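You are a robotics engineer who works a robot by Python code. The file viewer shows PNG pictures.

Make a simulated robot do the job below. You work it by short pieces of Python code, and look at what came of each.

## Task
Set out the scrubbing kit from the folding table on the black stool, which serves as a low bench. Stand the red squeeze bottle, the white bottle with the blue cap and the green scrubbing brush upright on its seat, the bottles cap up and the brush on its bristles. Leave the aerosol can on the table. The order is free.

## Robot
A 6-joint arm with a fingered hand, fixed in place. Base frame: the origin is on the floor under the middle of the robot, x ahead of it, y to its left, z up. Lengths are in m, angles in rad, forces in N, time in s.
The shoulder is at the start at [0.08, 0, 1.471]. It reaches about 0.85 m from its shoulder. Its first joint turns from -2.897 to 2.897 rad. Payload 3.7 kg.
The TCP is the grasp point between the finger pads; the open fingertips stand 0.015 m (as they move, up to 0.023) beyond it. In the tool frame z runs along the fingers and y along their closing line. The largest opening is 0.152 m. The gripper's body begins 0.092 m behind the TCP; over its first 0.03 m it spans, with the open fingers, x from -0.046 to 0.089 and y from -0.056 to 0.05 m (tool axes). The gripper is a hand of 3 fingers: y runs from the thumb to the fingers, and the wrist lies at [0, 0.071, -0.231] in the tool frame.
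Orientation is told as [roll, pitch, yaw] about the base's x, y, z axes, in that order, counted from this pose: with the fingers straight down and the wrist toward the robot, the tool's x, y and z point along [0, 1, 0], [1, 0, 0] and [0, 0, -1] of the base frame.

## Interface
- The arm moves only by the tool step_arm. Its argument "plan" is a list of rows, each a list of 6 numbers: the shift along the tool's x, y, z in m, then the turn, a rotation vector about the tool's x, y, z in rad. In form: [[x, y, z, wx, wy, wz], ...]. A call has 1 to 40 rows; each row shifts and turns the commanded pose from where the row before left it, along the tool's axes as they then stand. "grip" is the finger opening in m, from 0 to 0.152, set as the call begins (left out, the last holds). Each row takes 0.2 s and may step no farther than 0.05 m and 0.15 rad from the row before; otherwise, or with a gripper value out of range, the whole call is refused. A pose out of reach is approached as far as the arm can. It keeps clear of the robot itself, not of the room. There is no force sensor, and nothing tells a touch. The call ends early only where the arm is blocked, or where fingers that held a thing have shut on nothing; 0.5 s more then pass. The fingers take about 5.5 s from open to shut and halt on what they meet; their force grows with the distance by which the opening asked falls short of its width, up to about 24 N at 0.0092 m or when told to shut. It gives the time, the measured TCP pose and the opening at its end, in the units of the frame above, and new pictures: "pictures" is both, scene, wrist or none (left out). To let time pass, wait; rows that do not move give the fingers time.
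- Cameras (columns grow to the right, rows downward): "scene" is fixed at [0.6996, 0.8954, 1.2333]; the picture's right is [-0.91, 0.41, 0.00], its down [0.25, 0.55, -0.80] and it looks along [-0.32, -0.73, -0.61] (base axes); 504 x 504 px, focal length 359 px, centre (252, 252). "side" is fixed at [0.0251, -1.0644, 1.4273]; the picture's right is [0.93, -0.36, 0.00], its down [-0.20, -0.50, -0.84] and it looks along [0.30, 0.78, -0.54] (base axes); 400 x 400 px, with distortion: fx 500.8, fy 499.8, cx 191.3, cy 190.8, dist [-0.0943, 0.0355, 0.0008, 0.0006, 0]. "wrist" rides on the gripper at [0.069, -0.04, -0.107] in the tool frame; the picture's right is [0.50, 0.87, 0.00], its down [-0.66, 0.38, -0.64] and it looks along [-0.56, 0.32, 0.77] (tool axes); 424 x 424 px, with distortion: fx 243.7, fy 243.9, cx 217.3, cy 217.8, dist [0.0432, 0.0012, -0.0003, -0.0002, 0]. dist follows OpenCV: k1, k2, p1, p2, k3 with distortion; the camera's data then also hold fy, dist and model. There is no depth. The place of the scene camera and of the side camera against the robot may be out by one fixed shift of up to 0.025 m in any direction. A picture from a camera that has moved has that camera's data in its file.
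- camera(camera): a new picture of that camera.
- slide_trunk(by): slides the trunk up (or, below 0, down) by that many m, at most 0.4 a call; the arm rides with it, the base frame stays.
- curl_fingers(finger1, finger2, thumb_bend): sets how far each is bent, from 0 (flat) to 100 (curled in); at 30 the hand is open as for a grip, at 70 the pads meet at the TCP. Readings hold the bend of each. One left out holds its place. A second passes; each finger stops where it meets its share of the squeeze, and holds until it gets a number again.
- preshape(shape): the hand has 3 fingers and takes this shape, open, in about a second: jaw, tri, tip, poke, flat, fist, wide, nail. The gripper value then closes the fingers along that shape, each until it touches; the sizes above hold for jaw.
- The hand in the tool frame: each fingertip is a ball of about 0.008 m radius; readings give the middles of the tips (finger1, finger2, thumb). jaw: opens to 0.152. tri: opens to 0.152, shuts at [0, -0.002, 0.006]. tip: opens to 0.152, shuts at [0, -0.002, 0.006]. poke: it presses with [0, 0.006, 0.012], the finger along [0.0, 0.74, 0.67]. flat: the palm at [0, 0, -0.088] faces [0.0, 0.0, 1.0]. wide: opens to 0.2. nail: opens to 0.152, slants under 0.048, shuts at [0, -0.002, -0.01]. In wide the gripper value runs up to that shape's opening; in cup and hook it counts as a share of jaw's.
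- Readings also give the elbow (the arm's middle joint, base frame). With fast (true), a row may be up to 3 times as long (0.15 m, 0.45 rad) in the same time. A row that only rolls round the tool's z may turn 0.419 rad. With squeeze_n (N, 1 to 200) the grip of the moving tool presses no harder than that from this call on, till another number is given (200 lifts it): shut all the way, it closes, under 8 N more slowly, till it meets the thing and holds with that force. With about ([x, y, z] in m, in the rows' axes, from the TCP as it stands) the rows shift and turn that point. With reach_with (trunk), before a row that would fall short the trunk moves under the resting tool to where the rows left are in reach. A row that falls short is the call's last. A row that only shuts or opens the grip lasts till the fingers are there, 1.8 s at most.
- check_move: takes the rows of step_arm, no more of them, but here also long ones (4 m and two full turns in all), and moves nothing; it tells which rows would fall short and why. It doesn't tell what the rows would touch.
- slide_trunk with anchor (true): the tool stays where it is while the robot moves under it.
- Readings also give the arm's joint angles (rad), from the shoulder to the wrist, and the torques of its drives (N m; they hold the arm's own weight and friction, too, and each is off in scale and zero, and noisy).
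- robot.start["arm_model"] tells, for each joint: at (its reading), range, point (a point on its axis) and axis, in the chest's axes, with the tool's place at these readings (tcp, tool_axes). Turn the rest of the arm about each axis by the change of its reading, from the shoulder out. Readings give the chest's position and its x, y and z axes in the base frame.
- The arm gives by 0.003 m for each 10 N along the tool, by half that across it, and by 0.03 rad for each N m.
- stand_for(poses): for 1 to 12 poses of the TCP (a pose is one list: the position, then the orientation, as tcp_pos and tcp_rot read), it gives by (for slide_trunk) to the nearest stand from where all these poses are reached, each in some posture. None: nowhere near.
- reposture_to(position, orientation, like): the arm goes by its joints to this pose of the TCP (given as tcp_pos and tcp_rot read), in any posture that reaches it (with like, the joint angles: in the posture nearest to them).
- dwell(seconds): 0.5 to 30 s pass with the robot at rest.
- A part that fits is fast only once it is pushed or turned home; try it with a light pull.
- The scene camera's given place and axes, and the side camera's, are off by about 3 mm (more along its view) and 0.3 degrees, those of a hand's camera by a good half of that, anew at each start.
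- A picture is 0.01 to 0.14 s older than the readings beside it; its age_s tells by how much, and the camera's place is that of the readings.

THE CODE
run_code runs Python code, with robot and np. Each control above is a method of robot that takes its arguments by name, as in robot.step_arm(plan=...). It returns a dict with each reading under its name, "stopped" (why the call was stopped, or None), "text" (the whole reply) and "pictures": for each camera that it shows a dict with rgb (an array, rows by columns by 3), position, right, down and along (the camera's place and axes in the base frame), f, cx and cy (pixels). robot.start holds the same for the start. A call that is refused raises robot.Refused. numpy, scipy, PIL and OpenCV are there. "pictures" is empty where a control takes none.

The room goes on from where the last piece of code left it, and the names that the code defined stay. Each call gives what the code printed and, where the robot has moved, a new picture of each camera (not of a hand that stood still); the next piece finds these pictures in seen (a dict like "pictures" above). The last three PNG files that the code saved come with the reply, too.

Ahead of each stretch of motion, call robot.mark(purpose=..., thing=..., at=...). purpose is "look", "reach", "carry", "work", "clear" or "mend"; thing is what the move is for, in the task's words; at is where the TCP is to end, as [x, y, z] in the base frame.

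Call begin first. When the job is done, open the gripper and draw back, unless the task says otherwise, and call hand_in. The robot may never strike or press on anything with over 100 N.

Request:
begin()

```text
The code runs in /workdir/runs/start0.
t: 0.0
tcp_pos: [0.3305, -0.0089, 0.7973]
tcp_rot: [0.0, -0.001, -0.001]
grip_width: 0.1517
shape: jaw
bend: [30.0, 30.0, 30.0]
fingertips: [[0.0731, 0.0426, 0.0064], [-0.0729, 0.0427, 0.0059], [0.0, -0.084, 0.0056]]
joint angles: [0.028, 0.133, 0.0, 1.147, -0.019, -1.977, -0.03]
joint torques: [-0.37, 6.49, -0.13, 4.05, -0.1, -0.63, 0.0]
elbow: [0.162, -0.0015, 1.1361]
trunk travel left (down, up): [-0.831, 0.009]
chest position: [0.0003, -0.0, 1.47]
chest axes: [[1.0, 0.0, 0.0], [0.0, 1.0, 0.0], [0.0, 0.0, 1.0]]
at 0 s; pictures: scene, wrist, side
```

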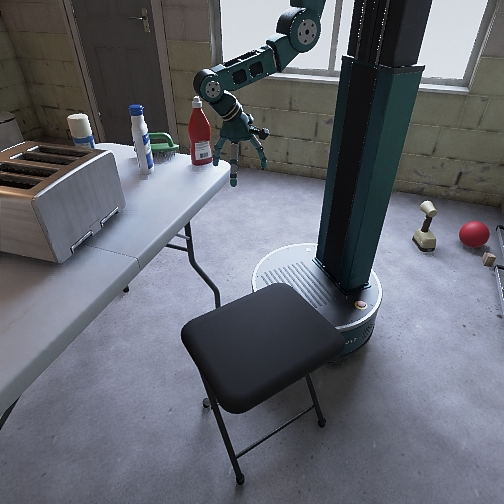

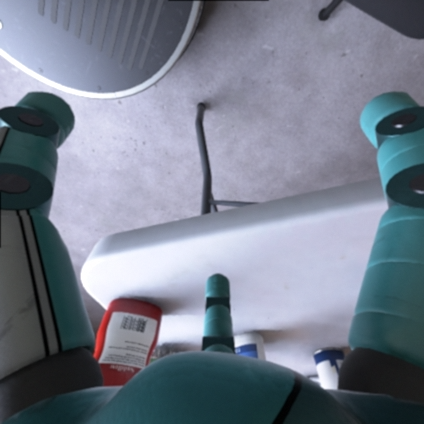

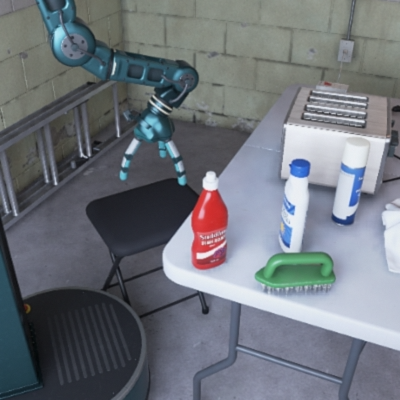

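```python
import numpy as np, cv2
from PIL import Image
S=robot.start
for k,v in S.items():
    if k not in('pictures','text'): print(k,v)
for k,p in S['pictures'].items():
    print(k,{a:b for a,b in p.items() if a!='rgb'})
    Image.fromarray(p['rgb']).resize((p['rgb'].shape[1]*3,)*2,Image.LANCZOS).save(k+'3.png')
```

```text
stopped None
t 0.0
tcp_pos [0.3305, -0.0089, 0.7973]
tcp_rot [0.0, -0.001, -0.001]
grip_width 0.1517
shape jaw
bend [30.0, 30.0, 30.0]
fingertips [[0.0731, 0.0426, 0.0064], [-0.0729, 0.0427, 0.0059], [0.0, -0.084, 0.0056]]
joint angles [0.028, 0.133, 0.0, 1.147, -0.019, -1.977, -0.03]
joint torques [-0.37, 6.49, -0.13, 4.05, -0.1, -0.63, 0.0]
elbow [0.162, -0.0015, 1.1361]
trunk travel left (down, up) [-0.831, 0.009]
chest position [0.0003, -0.0, 1.47]
chest axes [[1.0, 0.0, 0.0], [0.0, 1.0, 0.0], [0.0, 0.0, 1.0]]
arm_model {'at': [0.02793, 0.13247, 0.0, 1.14703, -0.01937, -1.97728, -0.02897], 'range': [[-2.86234, 2.86234], [-1.15192, 2.16421], [0.0, 0.0], [0.03491, 2.56563], [-2.86234, 2.86234], [-2.00713, 0.95993], [-3.00197, 3.00197]], 'point': [[0.08, 0.0, 0.0983], [0.08, 0.0, 0.0001], [0.0935, -0.0004, -0.1014], [0.1598, -0.0022, -0.3336], [0.2299, -0.0042, -0.3913], [0.4003, -0.009, -0.4424], [0.3553, -0.009, -0.496]], 'axis': [[0.0, 0.0, -1.0], [-0.028, -0.9996, 0.0], [0.0, 0.0, 0.0], [-0.028, -0.9996, 0.0], [0.9575, -0.0268, -0.2873], [-0.0224, -0.9996, 0.0186], [-0.6427, 0.0001, -0.7661]], 'slides': [False, False, False, False, False, False, False], 'tcp': [0.3296, -0.009, -0.673], 'tool_axes': [[0.0002, 1.0, 0.0], [1.0, -0.0002, 0.0001], [0.0001, 0.0, -1.0]]}
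scene {'position': array([0.6996, 0.8954, 1.2333]), 'right': array([-0.9141,  0.4055,  0.    ]), 'down': array([ 0.246 ,  0.5545, -0.795 ]), 'along': array([-0.3224, -0.7267, -0.6066]), 'f': 358.7, 'cx': 252.0, 'cy': 252.0, 'age_s': 0.046}
wrist {'position': array([0.2898, 0.059 , 0.9044]), 'right': array([8.651e-01, 5.015e-01, 5.000e-04]), 'down': array([ 0.3835, -0.6623,  0.6437]), 'along': array([ 0.3232, -0.5567, -0.7653]), 'f': 243.7, 'cx': 217.3, 'cy': 217.8, 'fy': 243.9, 'dist': array([ 0.0432,  0.0012, -0.0003, -0.0002,  0.    ]), 'model': 'radial', 'age_s': 0.034}
side {'position': array([ 0.0251, -1.0644,  1.4273]), 'right': array([ 0.9326, -0.3609,  0.    ]), 'down': array([-0.1951, -0.5042, -0.8413]), 'along': array([ 0.3037,  0.7846, -0.5406]), 'f': 500.8, 'cx': 191.3, 'cy': 190.8, 'fy': 499.8, 'dist': array([-0.0943,  0.0355,  0.0008,  0.0006,  0.    ]), 'model': 'radial', 'age_s': 0.041}
at 0 s; pictures: scene3.png, wrist3.png, side3.png
```

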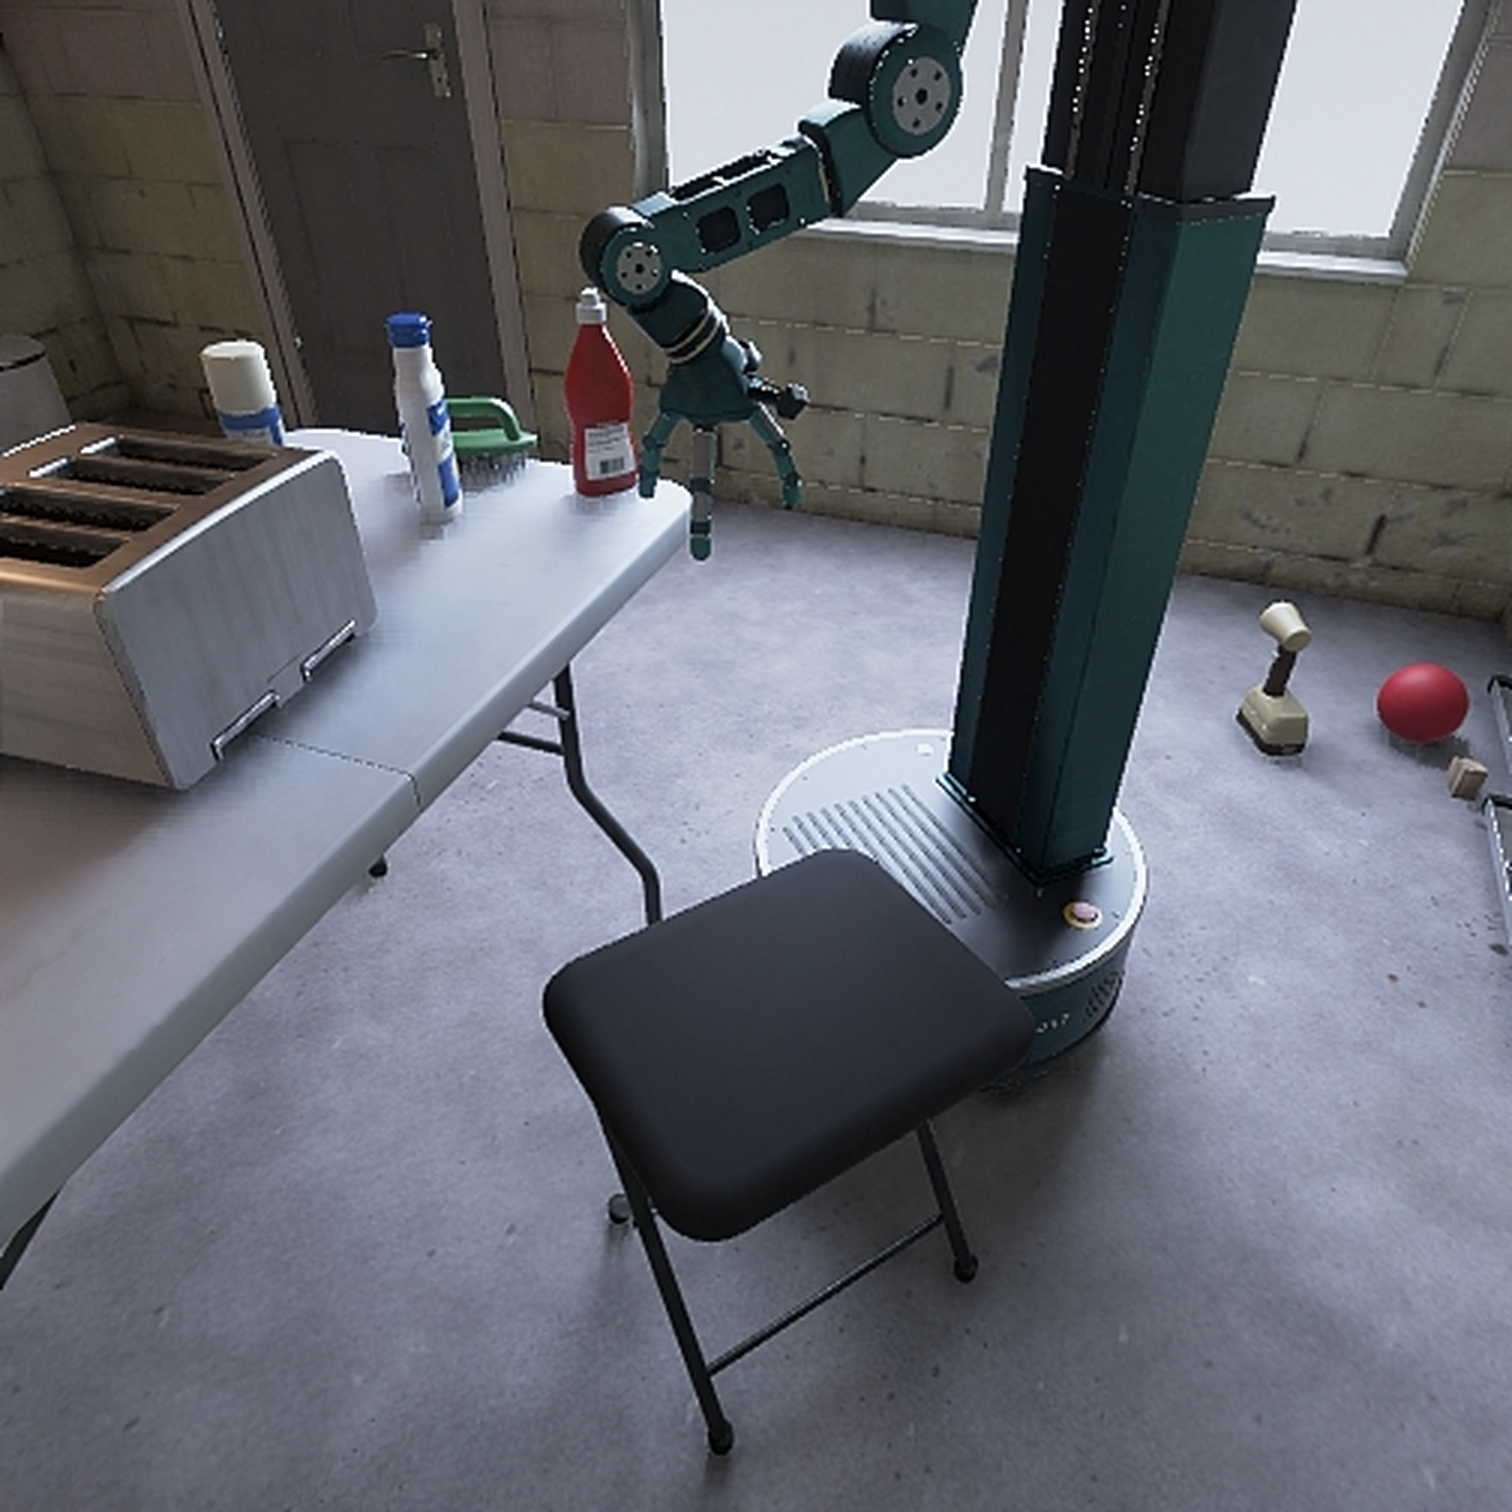

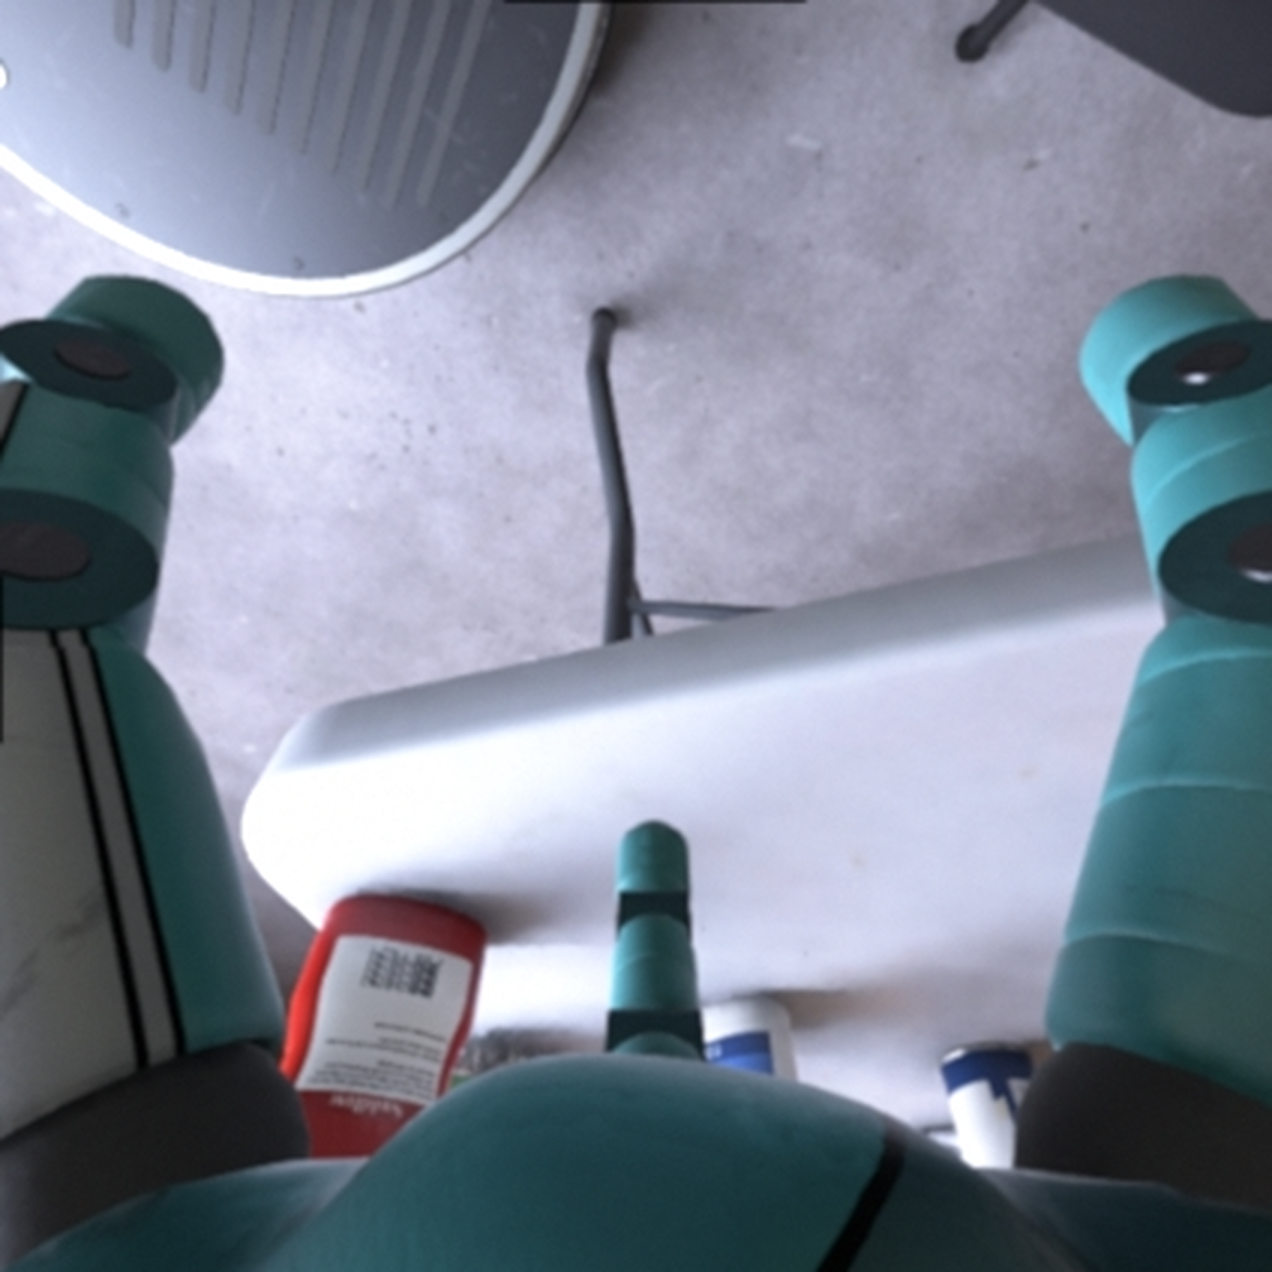

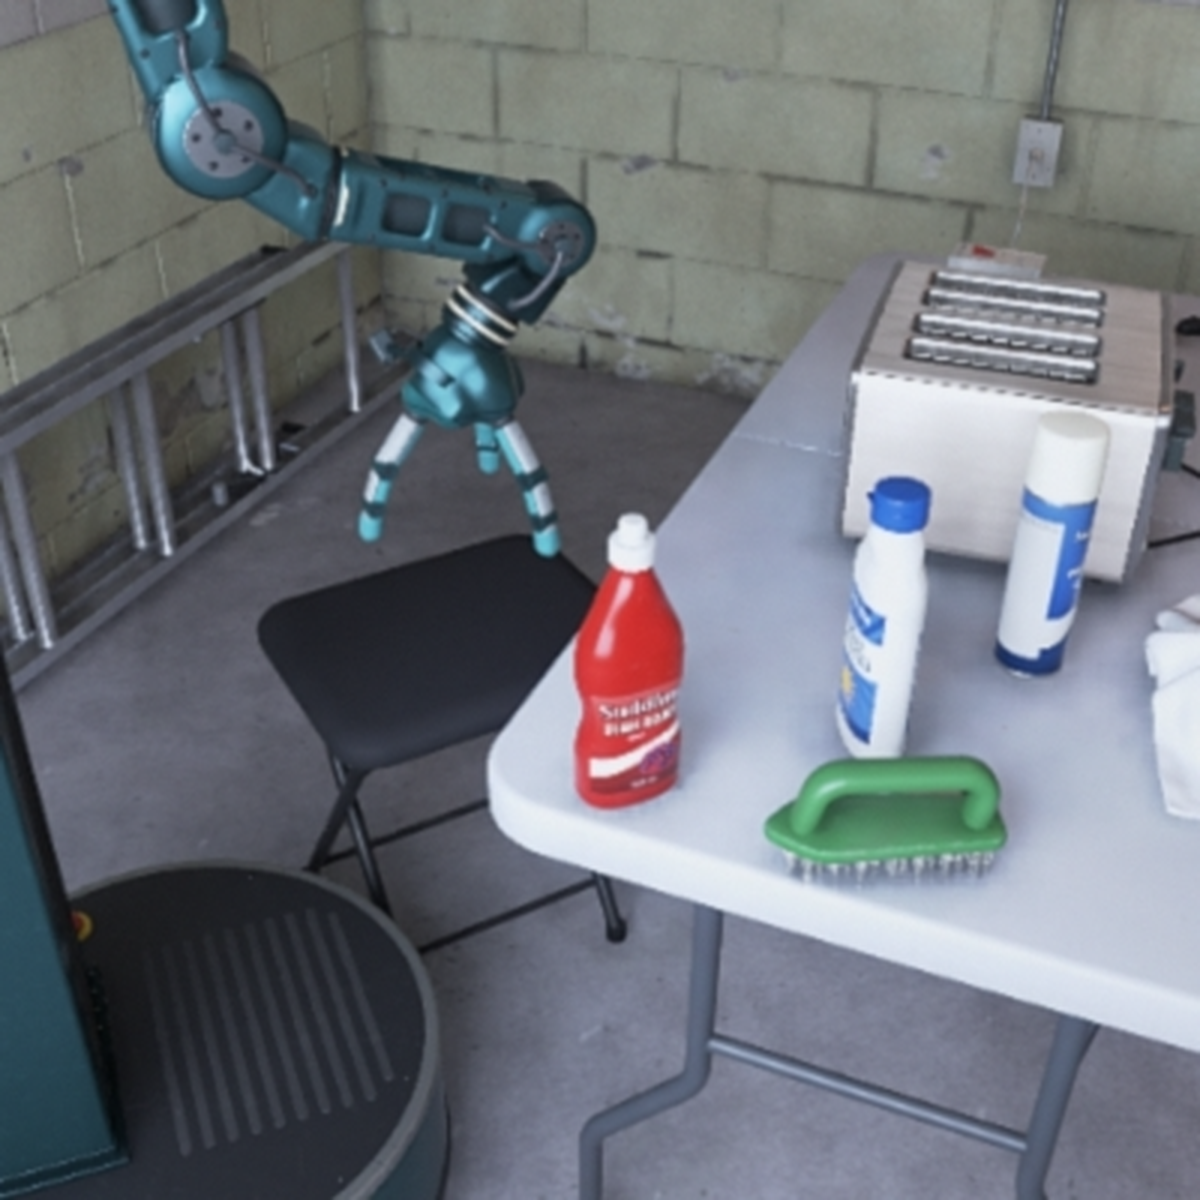

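```python
from scipy.spatial.transform import Rotation as Rot
from scipy.optimize import least_squares
R0=np.array([[0,1,0],[1,0,0],[0,0,-1.]]).T
def Rof(rpy): return Rot.from_euler('xyz',rpy).as_matrix()@R0
def rpyof(R): return Rot.from_matrix(R@R0.T).as_euler('xyz')
def KD(c):
    K=np.array([[c['f'],0,c['cx']],[0,c.get('fy',c['f']),c['cy']],[0,0,1.]]); D=np.array(c.get('dist',np.zeros(5)),float); return K,D
def CR(c):
    M=np.array([c['right'],c['down'],c['along']],float); u,s,vt=np.linalg.svd(M); return u@vt
def proj(c,P,sh=0):
    P=np.atleast_2d(np.array(P,float)); K,D=KD(c); Q=(P-(np.array(c['position'])+sh))@CR(c).T
    return cv2.projectPoints(Q,np.zeros(3),np.zeros(3),K,D)[0].reshape(-1,2)
def ray(c,uv):
    K,D=KD(c); n=cv2.undistortPointsIter(np.array([[uv]],float),K,D,None,None,(3,50,1e-9)).ravel(); d=CR(c).T@np.array([n[0],n[1],1]); return d/np.linalg.norm(d)
def onz(c,uv,z,sh=0):
    o=np.array(c['position'])+sh; d=ray(c,uv); return o+d*(z-o[2])/d[2]
def tri(obs):
    A=np.zeros((3,3));b=np.zeros(3)
    for c,uv,sh in obs:
        d=ray(c,uv);M=np.eye(3)-np.outer(d,d);A+=M;b+=M@(np.array(c['position'])+sh)
    P=np.linalg.solve(A,b); return P,[np.round(proj(c,P,sh)[0]-uv,1) for c,uv,sh in obs]
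def avg(name,n=6):
    ps=[robot.camera(camera=name)['pictures'][name] for i in range(n)]
    c=dict(ps[-1]); c['rgb']=np.mean([p['rgb'].astype(float) for p in ps],0).round().astype(np.uint8); return c
def crop(c,x0,y0,x1,y1,s,fn,pts=None,gam=1.0,grid=10):
    im=c['rgb'][y0:y1,x0:x1]
    im=(255*(im/255.)**gam).astype(np.uint8)
    im=cv2.resize(im,None,fx=s,fy=s,interpolation=cv2.INTER_CUBIC).copy()
    if grid:
        for x in range((x0//grid+1)*grid,x1,grid):
            X=int((x-x0+.5)*s); cv2.line(im,(X,0),(X,10),(255,255,0),1); cv2.putText(im,str(x),(X-12,22),0,.4,(255,255,0),1)
            for y in range((y0//grid+1)*grid,y1,grid): cv2.circle(im,(X,int((y-y0+.5)*s)),1,(255,200,0),-1)
        for y in range((y0//grid+1)*grid,y1,grid):
            Y=int((y-y0+.5)*s); cv2.line(im,(0,Y),(10,Y),(255,255,0),1); cv2.putText(im,str(y),(12,Y+4),0,.4,(255,255,0),1)
    if pts is not None:
        for p in pts:
            if np.all(np.abs(p)<5000): cv2.circle(im,(int((p[0]-x0+.5)*s),int((p[1]-y0+.5)*s)),2,(255,0,255),-1)
    if fn: Image.fromarray(im).save(fn)
    return im
sc0=avg('scene');sd0=avg('side');wr0=avg('wrist')
print(np.abs(sc0['rgb'].astype(float)-S['pictures']['scene']['rgb']).mean())
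tips=np.array(S['tcp_pos'])+np.array(S['fingertips'])@Rof(S['tcp_rot']).T
print(tips)
for c in (sc0,sd0,wr0): print(proj(c,tips))
crop(sc0,180,85,290,195,10,'a.png',proj(sc0,tips),gam=.7)
crop(sd0,105,100,205,200,10,'b.png',proj(sd0,tips))
crop(wr0,0,0,424,424,3,'c.png',proj(wr0,tips),grid=20)
```

```text
0.6269473838918284
[[ 0.37317946  0.06415736  0.7909426 ]
 [ 0.37313296 -0.08184267  0.7914427 ]
 [ 0.24650568 -0.00881601  0.791616  ]]
[[237.79941237 182.45686104]
 [219.59911239 162.3106587 ]
 [267.90588871 164.35957627]]
[[160.30842569 152.83849898]
 [178.96168599 179.19775243]
 [120.92274561 174.46999933]]
[[385.75584691 117.31911855]
 [219.08169278 284.79814004]
 [ 54.77157835 117.05327828]]
at 0 s; pictures: a.png, b.png, c.png
```

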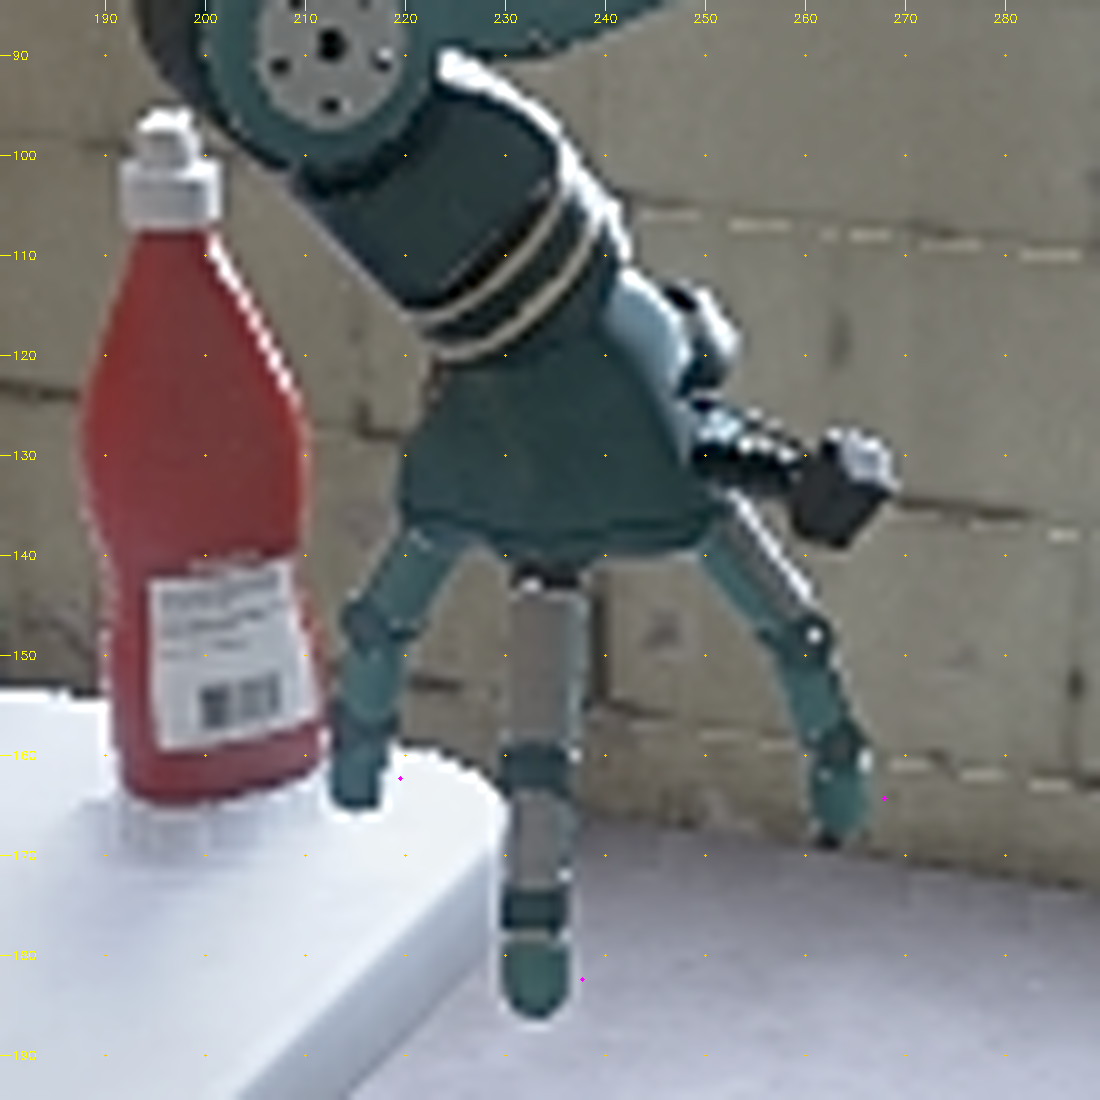

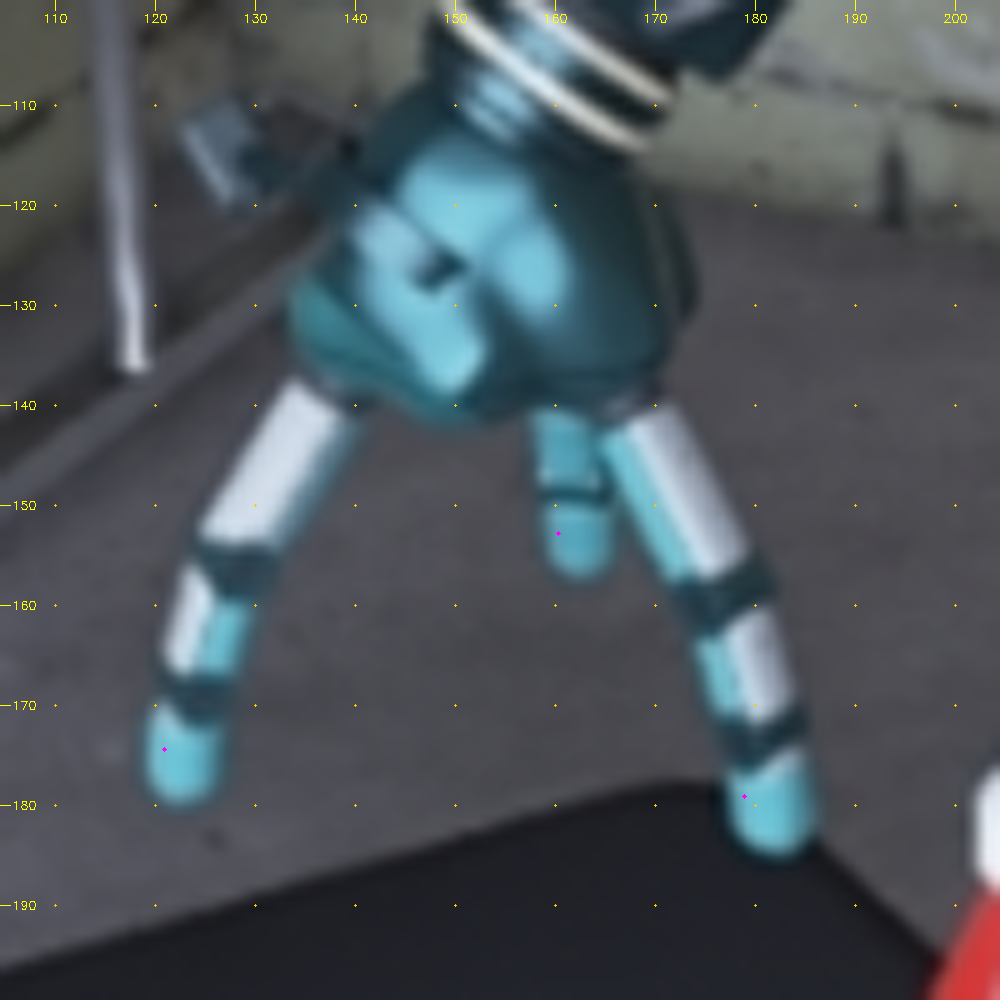

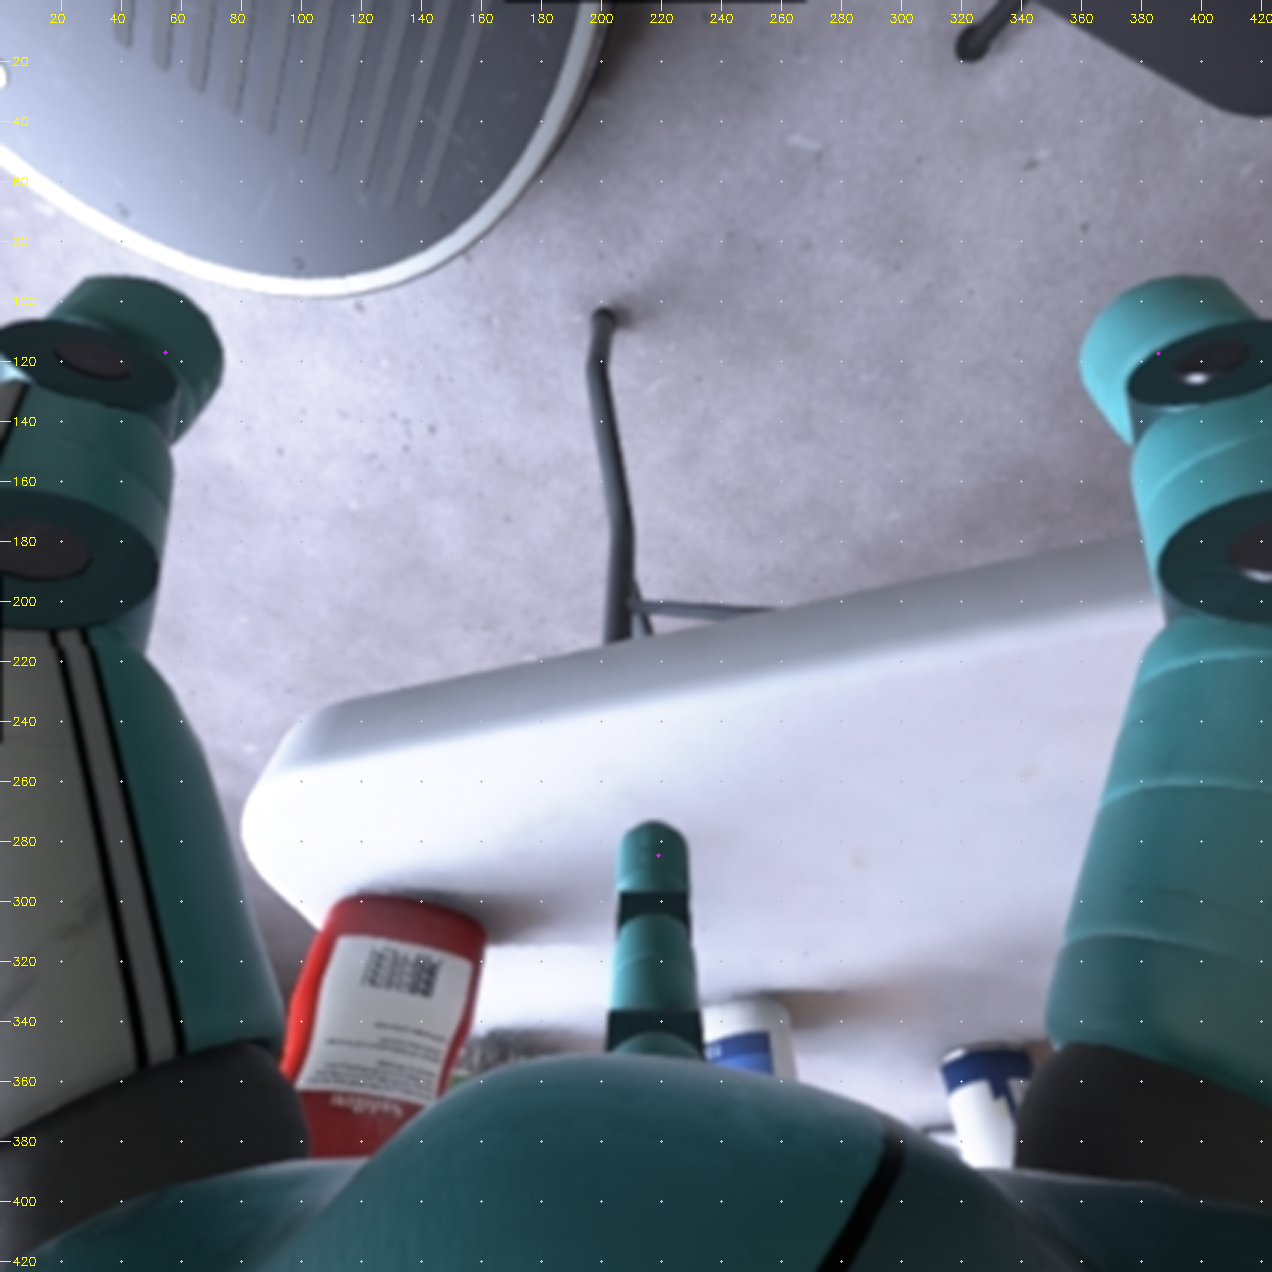

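```python
o_sc=np.array([(233.0,182.8),(215.0,162.8),(263.2,165.3)]);o_sd=np.array([(162.4,153.9),(181.9,181.1),(122.5,176.3)])
r=least_squares(lambda s:np.r_[(proj(sc0,tips,s)-o_sc).ravel(),(proj(sd0,tips,s)-o_sd).ravel()],np.zeros(3));print(r.x,r.fun.round(1))
r=least_squares(lambda s:np.r_[(proj(sc0,tips,s[:3])-o_sc).ravel(),(proj(sd0,tips,s[3:])-o_sd).ravel(),(s[:3]-s[3:])/.008*.4],np.zeros(6));print(r.x,r.fun.round(1))
shc,shd=r.x[:3],r.x[3:]
crop(sc0,110,85,230,185,11,'a.png',gam=.8)
crop(sd0,175,150,345,305,8,'b.png')
crop(sd0,70,165,230,325,8,'c.png',gam=.5)
```

```text
[-0.00709108  0.00693651  0.00271336] [ 1.5 -0.   1.7 -0.1  1.5 -0.6  1.3  0.5  0.8 -0.1  2.  -0.1]
[-0.00973287  0.01250768  0.00517142 -0.00120196  0.01507802 -0.00326883] [-0.1  0.1  0.3  0.1 -0.1 -0.3  0.1  0.3 -0.4 -0.1  0.3 -0.1 -0.4 -0.1
  0.4]
at 0 s; pictures: a.png, b.png, c.png
```

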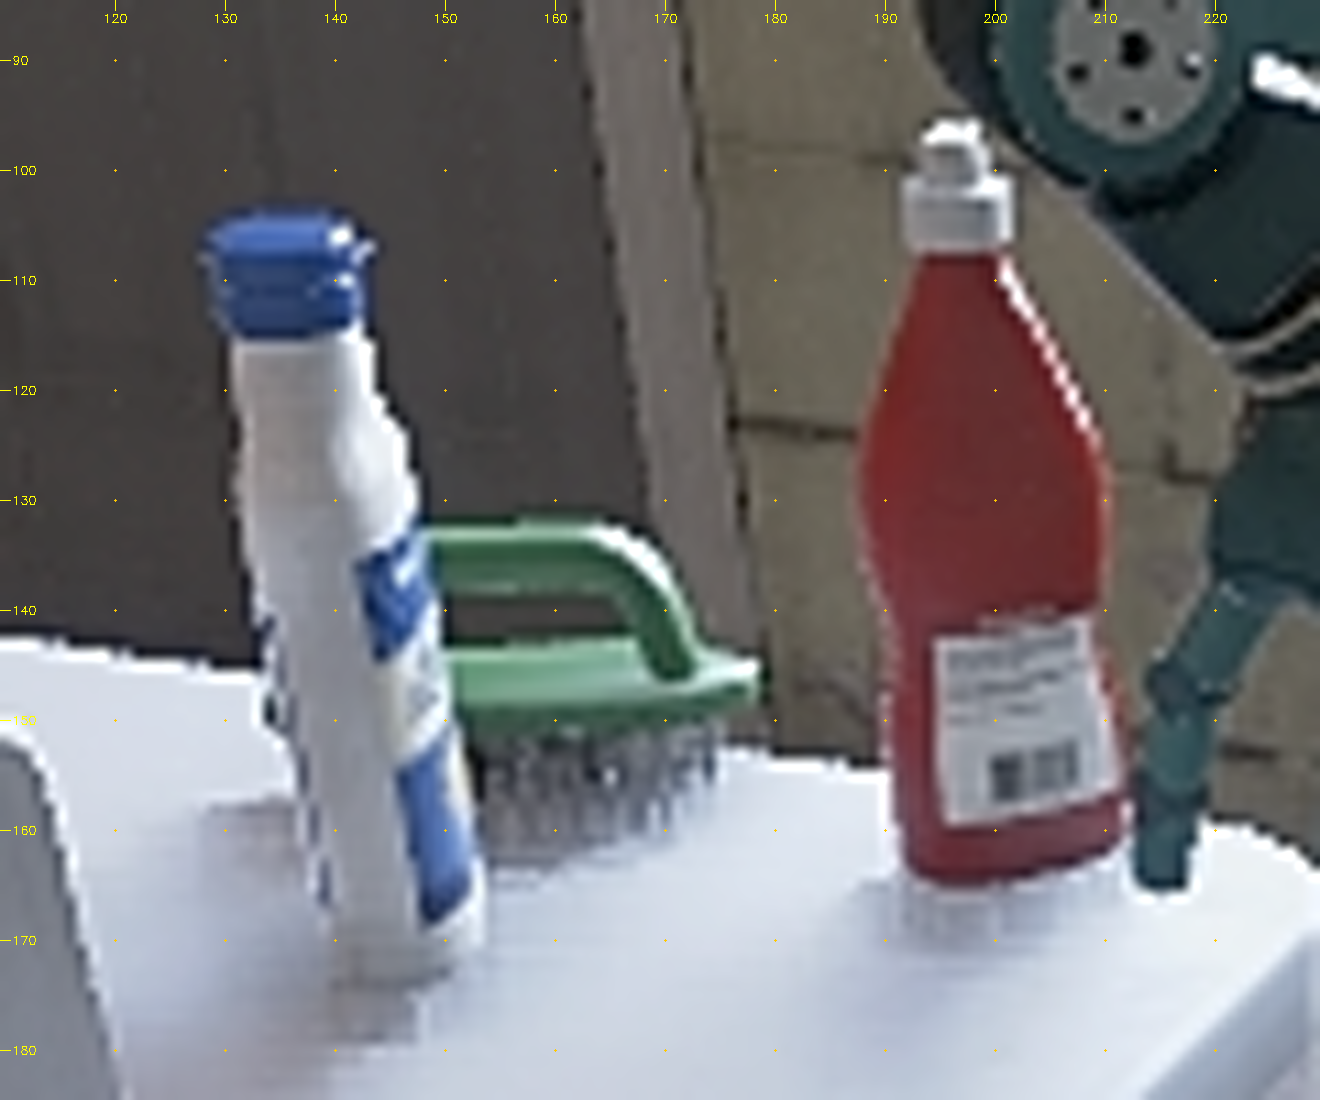

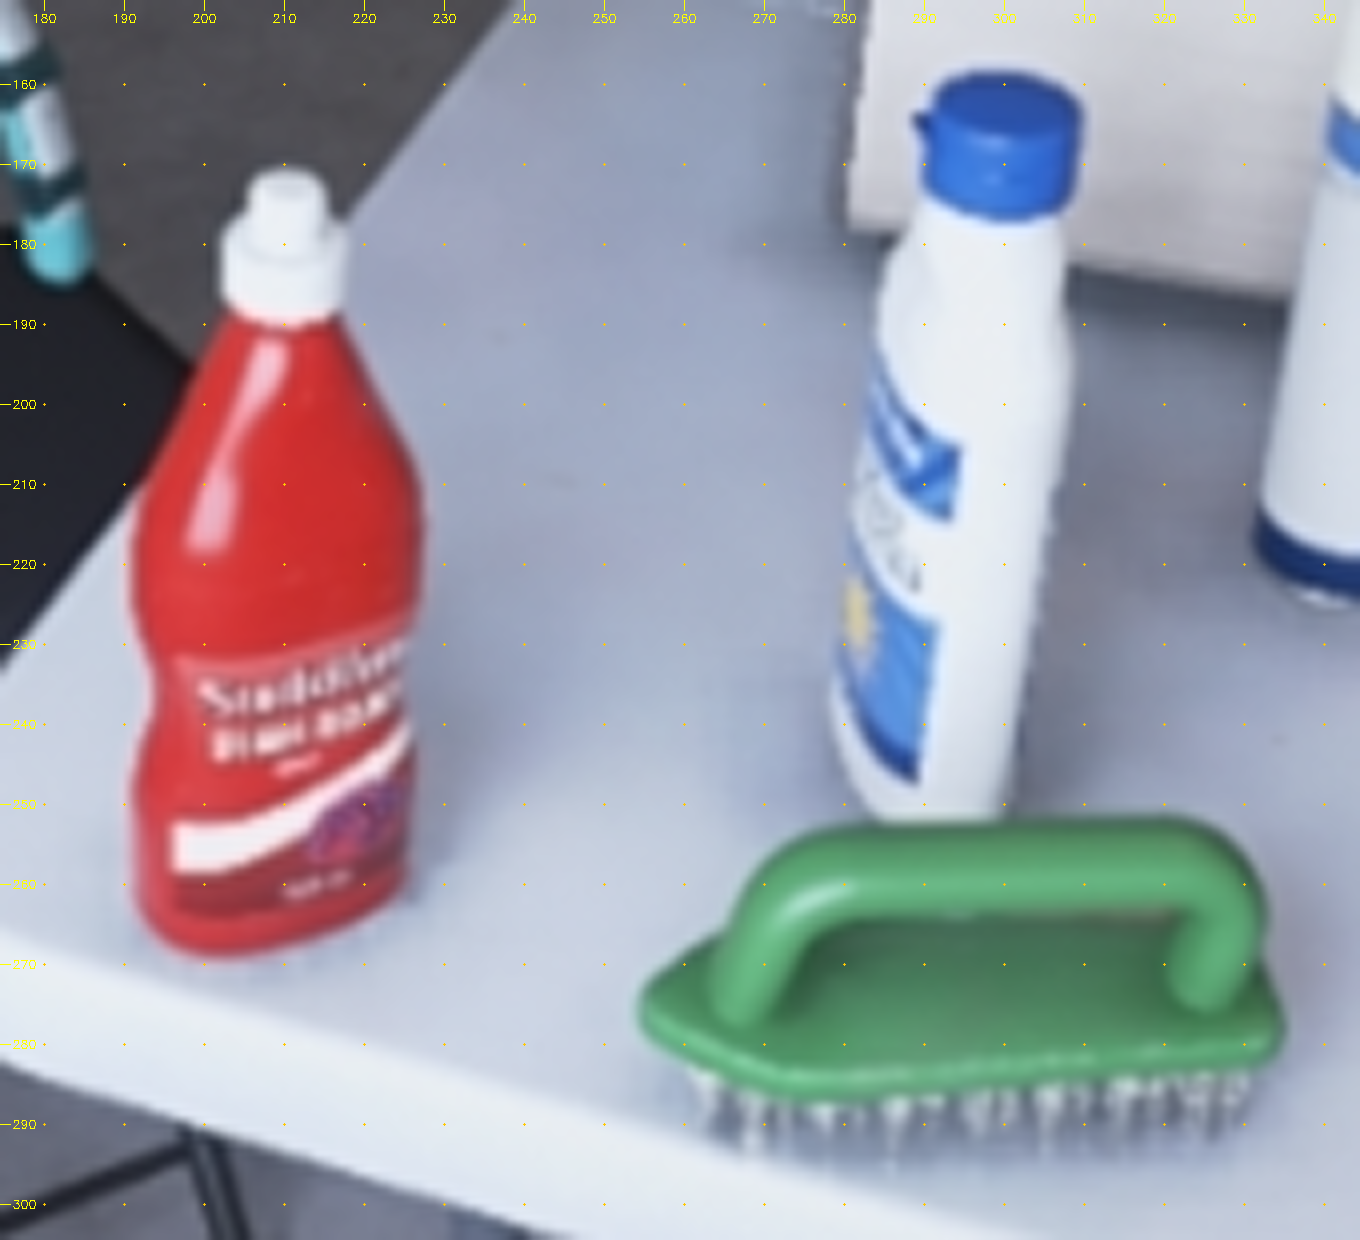

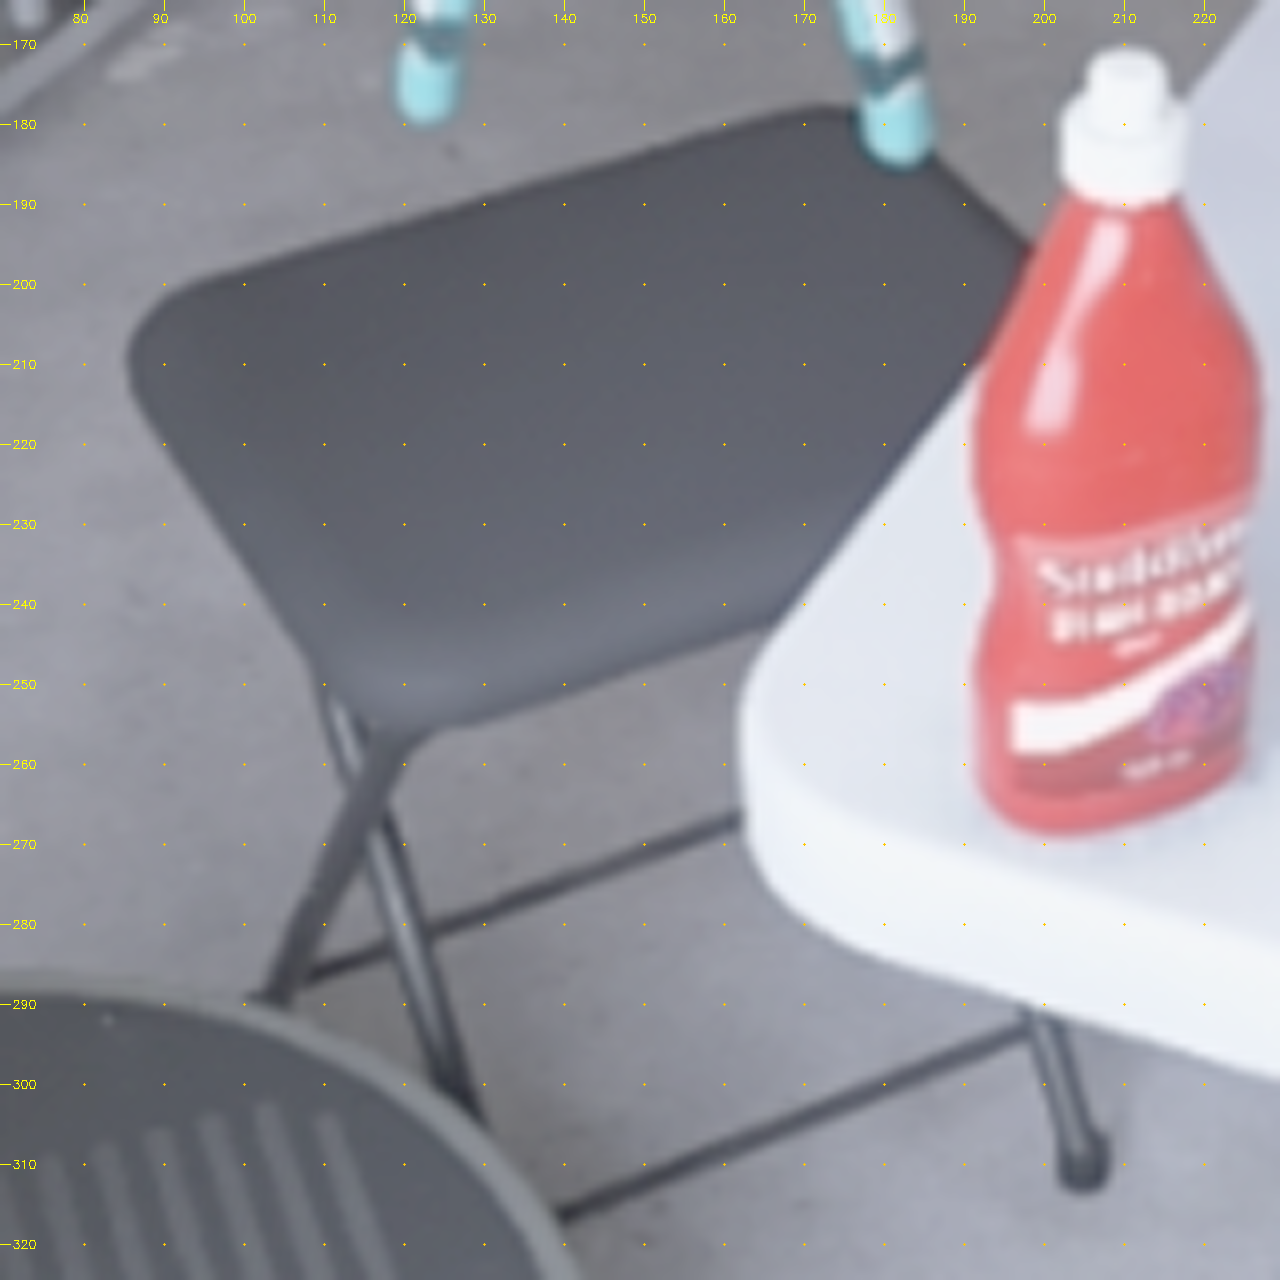

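```python
def T(a,b): return tri([(sc0,a,shc),(sd0,b,shd)])
print('red top',T((196.0,96.2),(210.4,172.8)))
print('red cap bottom',T((196.8,106.3),(209.8,186)))
print('white top',T((135.3,105.7),(300.3,163.2)))
print('brush tip',T((178.3,146.3),(254.8,275.8)))
print('brush foot',T((170.7,145),(267,275)))
print('can',T((77.5,116),(358,142)))
print('seam',T((137.5,258),(245.5,145)))
print('stool foot', tri([(sc0,(206,402.5),shc),(sd0,(205,310),shd),(wr0,(323,15),0)]))
crop(sc0,165,270,360,495,6,'a.png',gam=.5)
crop(wr0,80,280,360,400,5,'b.png')
```

```text
red top (array([ 0.3562762 , -0.29210448,  0.93427762]), [array([0., 0.]), array([ 0., -0.])])
red cap bottom (array([ 0.35677769, -0.29036808,  0.90324937]), [array([0.1, 0. ]), array([ 0.2, -0. ])])
white top (array([ 0.54982078, -0.30485955,  0.92284405]), [array([-0., -0.]), array([-0.,  0.])])
brush tip (array([ 0.41271266, -0.39650296,  0.73963479]), [array([-0.1, -0. ]), array([-0.2,  0. ])])
brush foot (array([ 0.4361854 , -0.40749552,  0.74394633]), [array([0.4, 0.1]), array([ 0.8, -0.2])])
can (array([ 0.72053239, -0.26847163,  0.92253415]), [array([-0.3, -0.2]), array([-0.3,  0.2])])
seam (array([0.67213868, 0.17607497, 0.70588303]), [array([-2.4, -0.5]), array([-1.7,  0.6])])
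stool foot (array([0.55704748, 0.19172846, 0.01066718]), [array([-0.3, -0.7]), array([-0.8,  1.1]), array([ 2.1, -0.9])])
at 0 s; pictures: a.png, b.png
```

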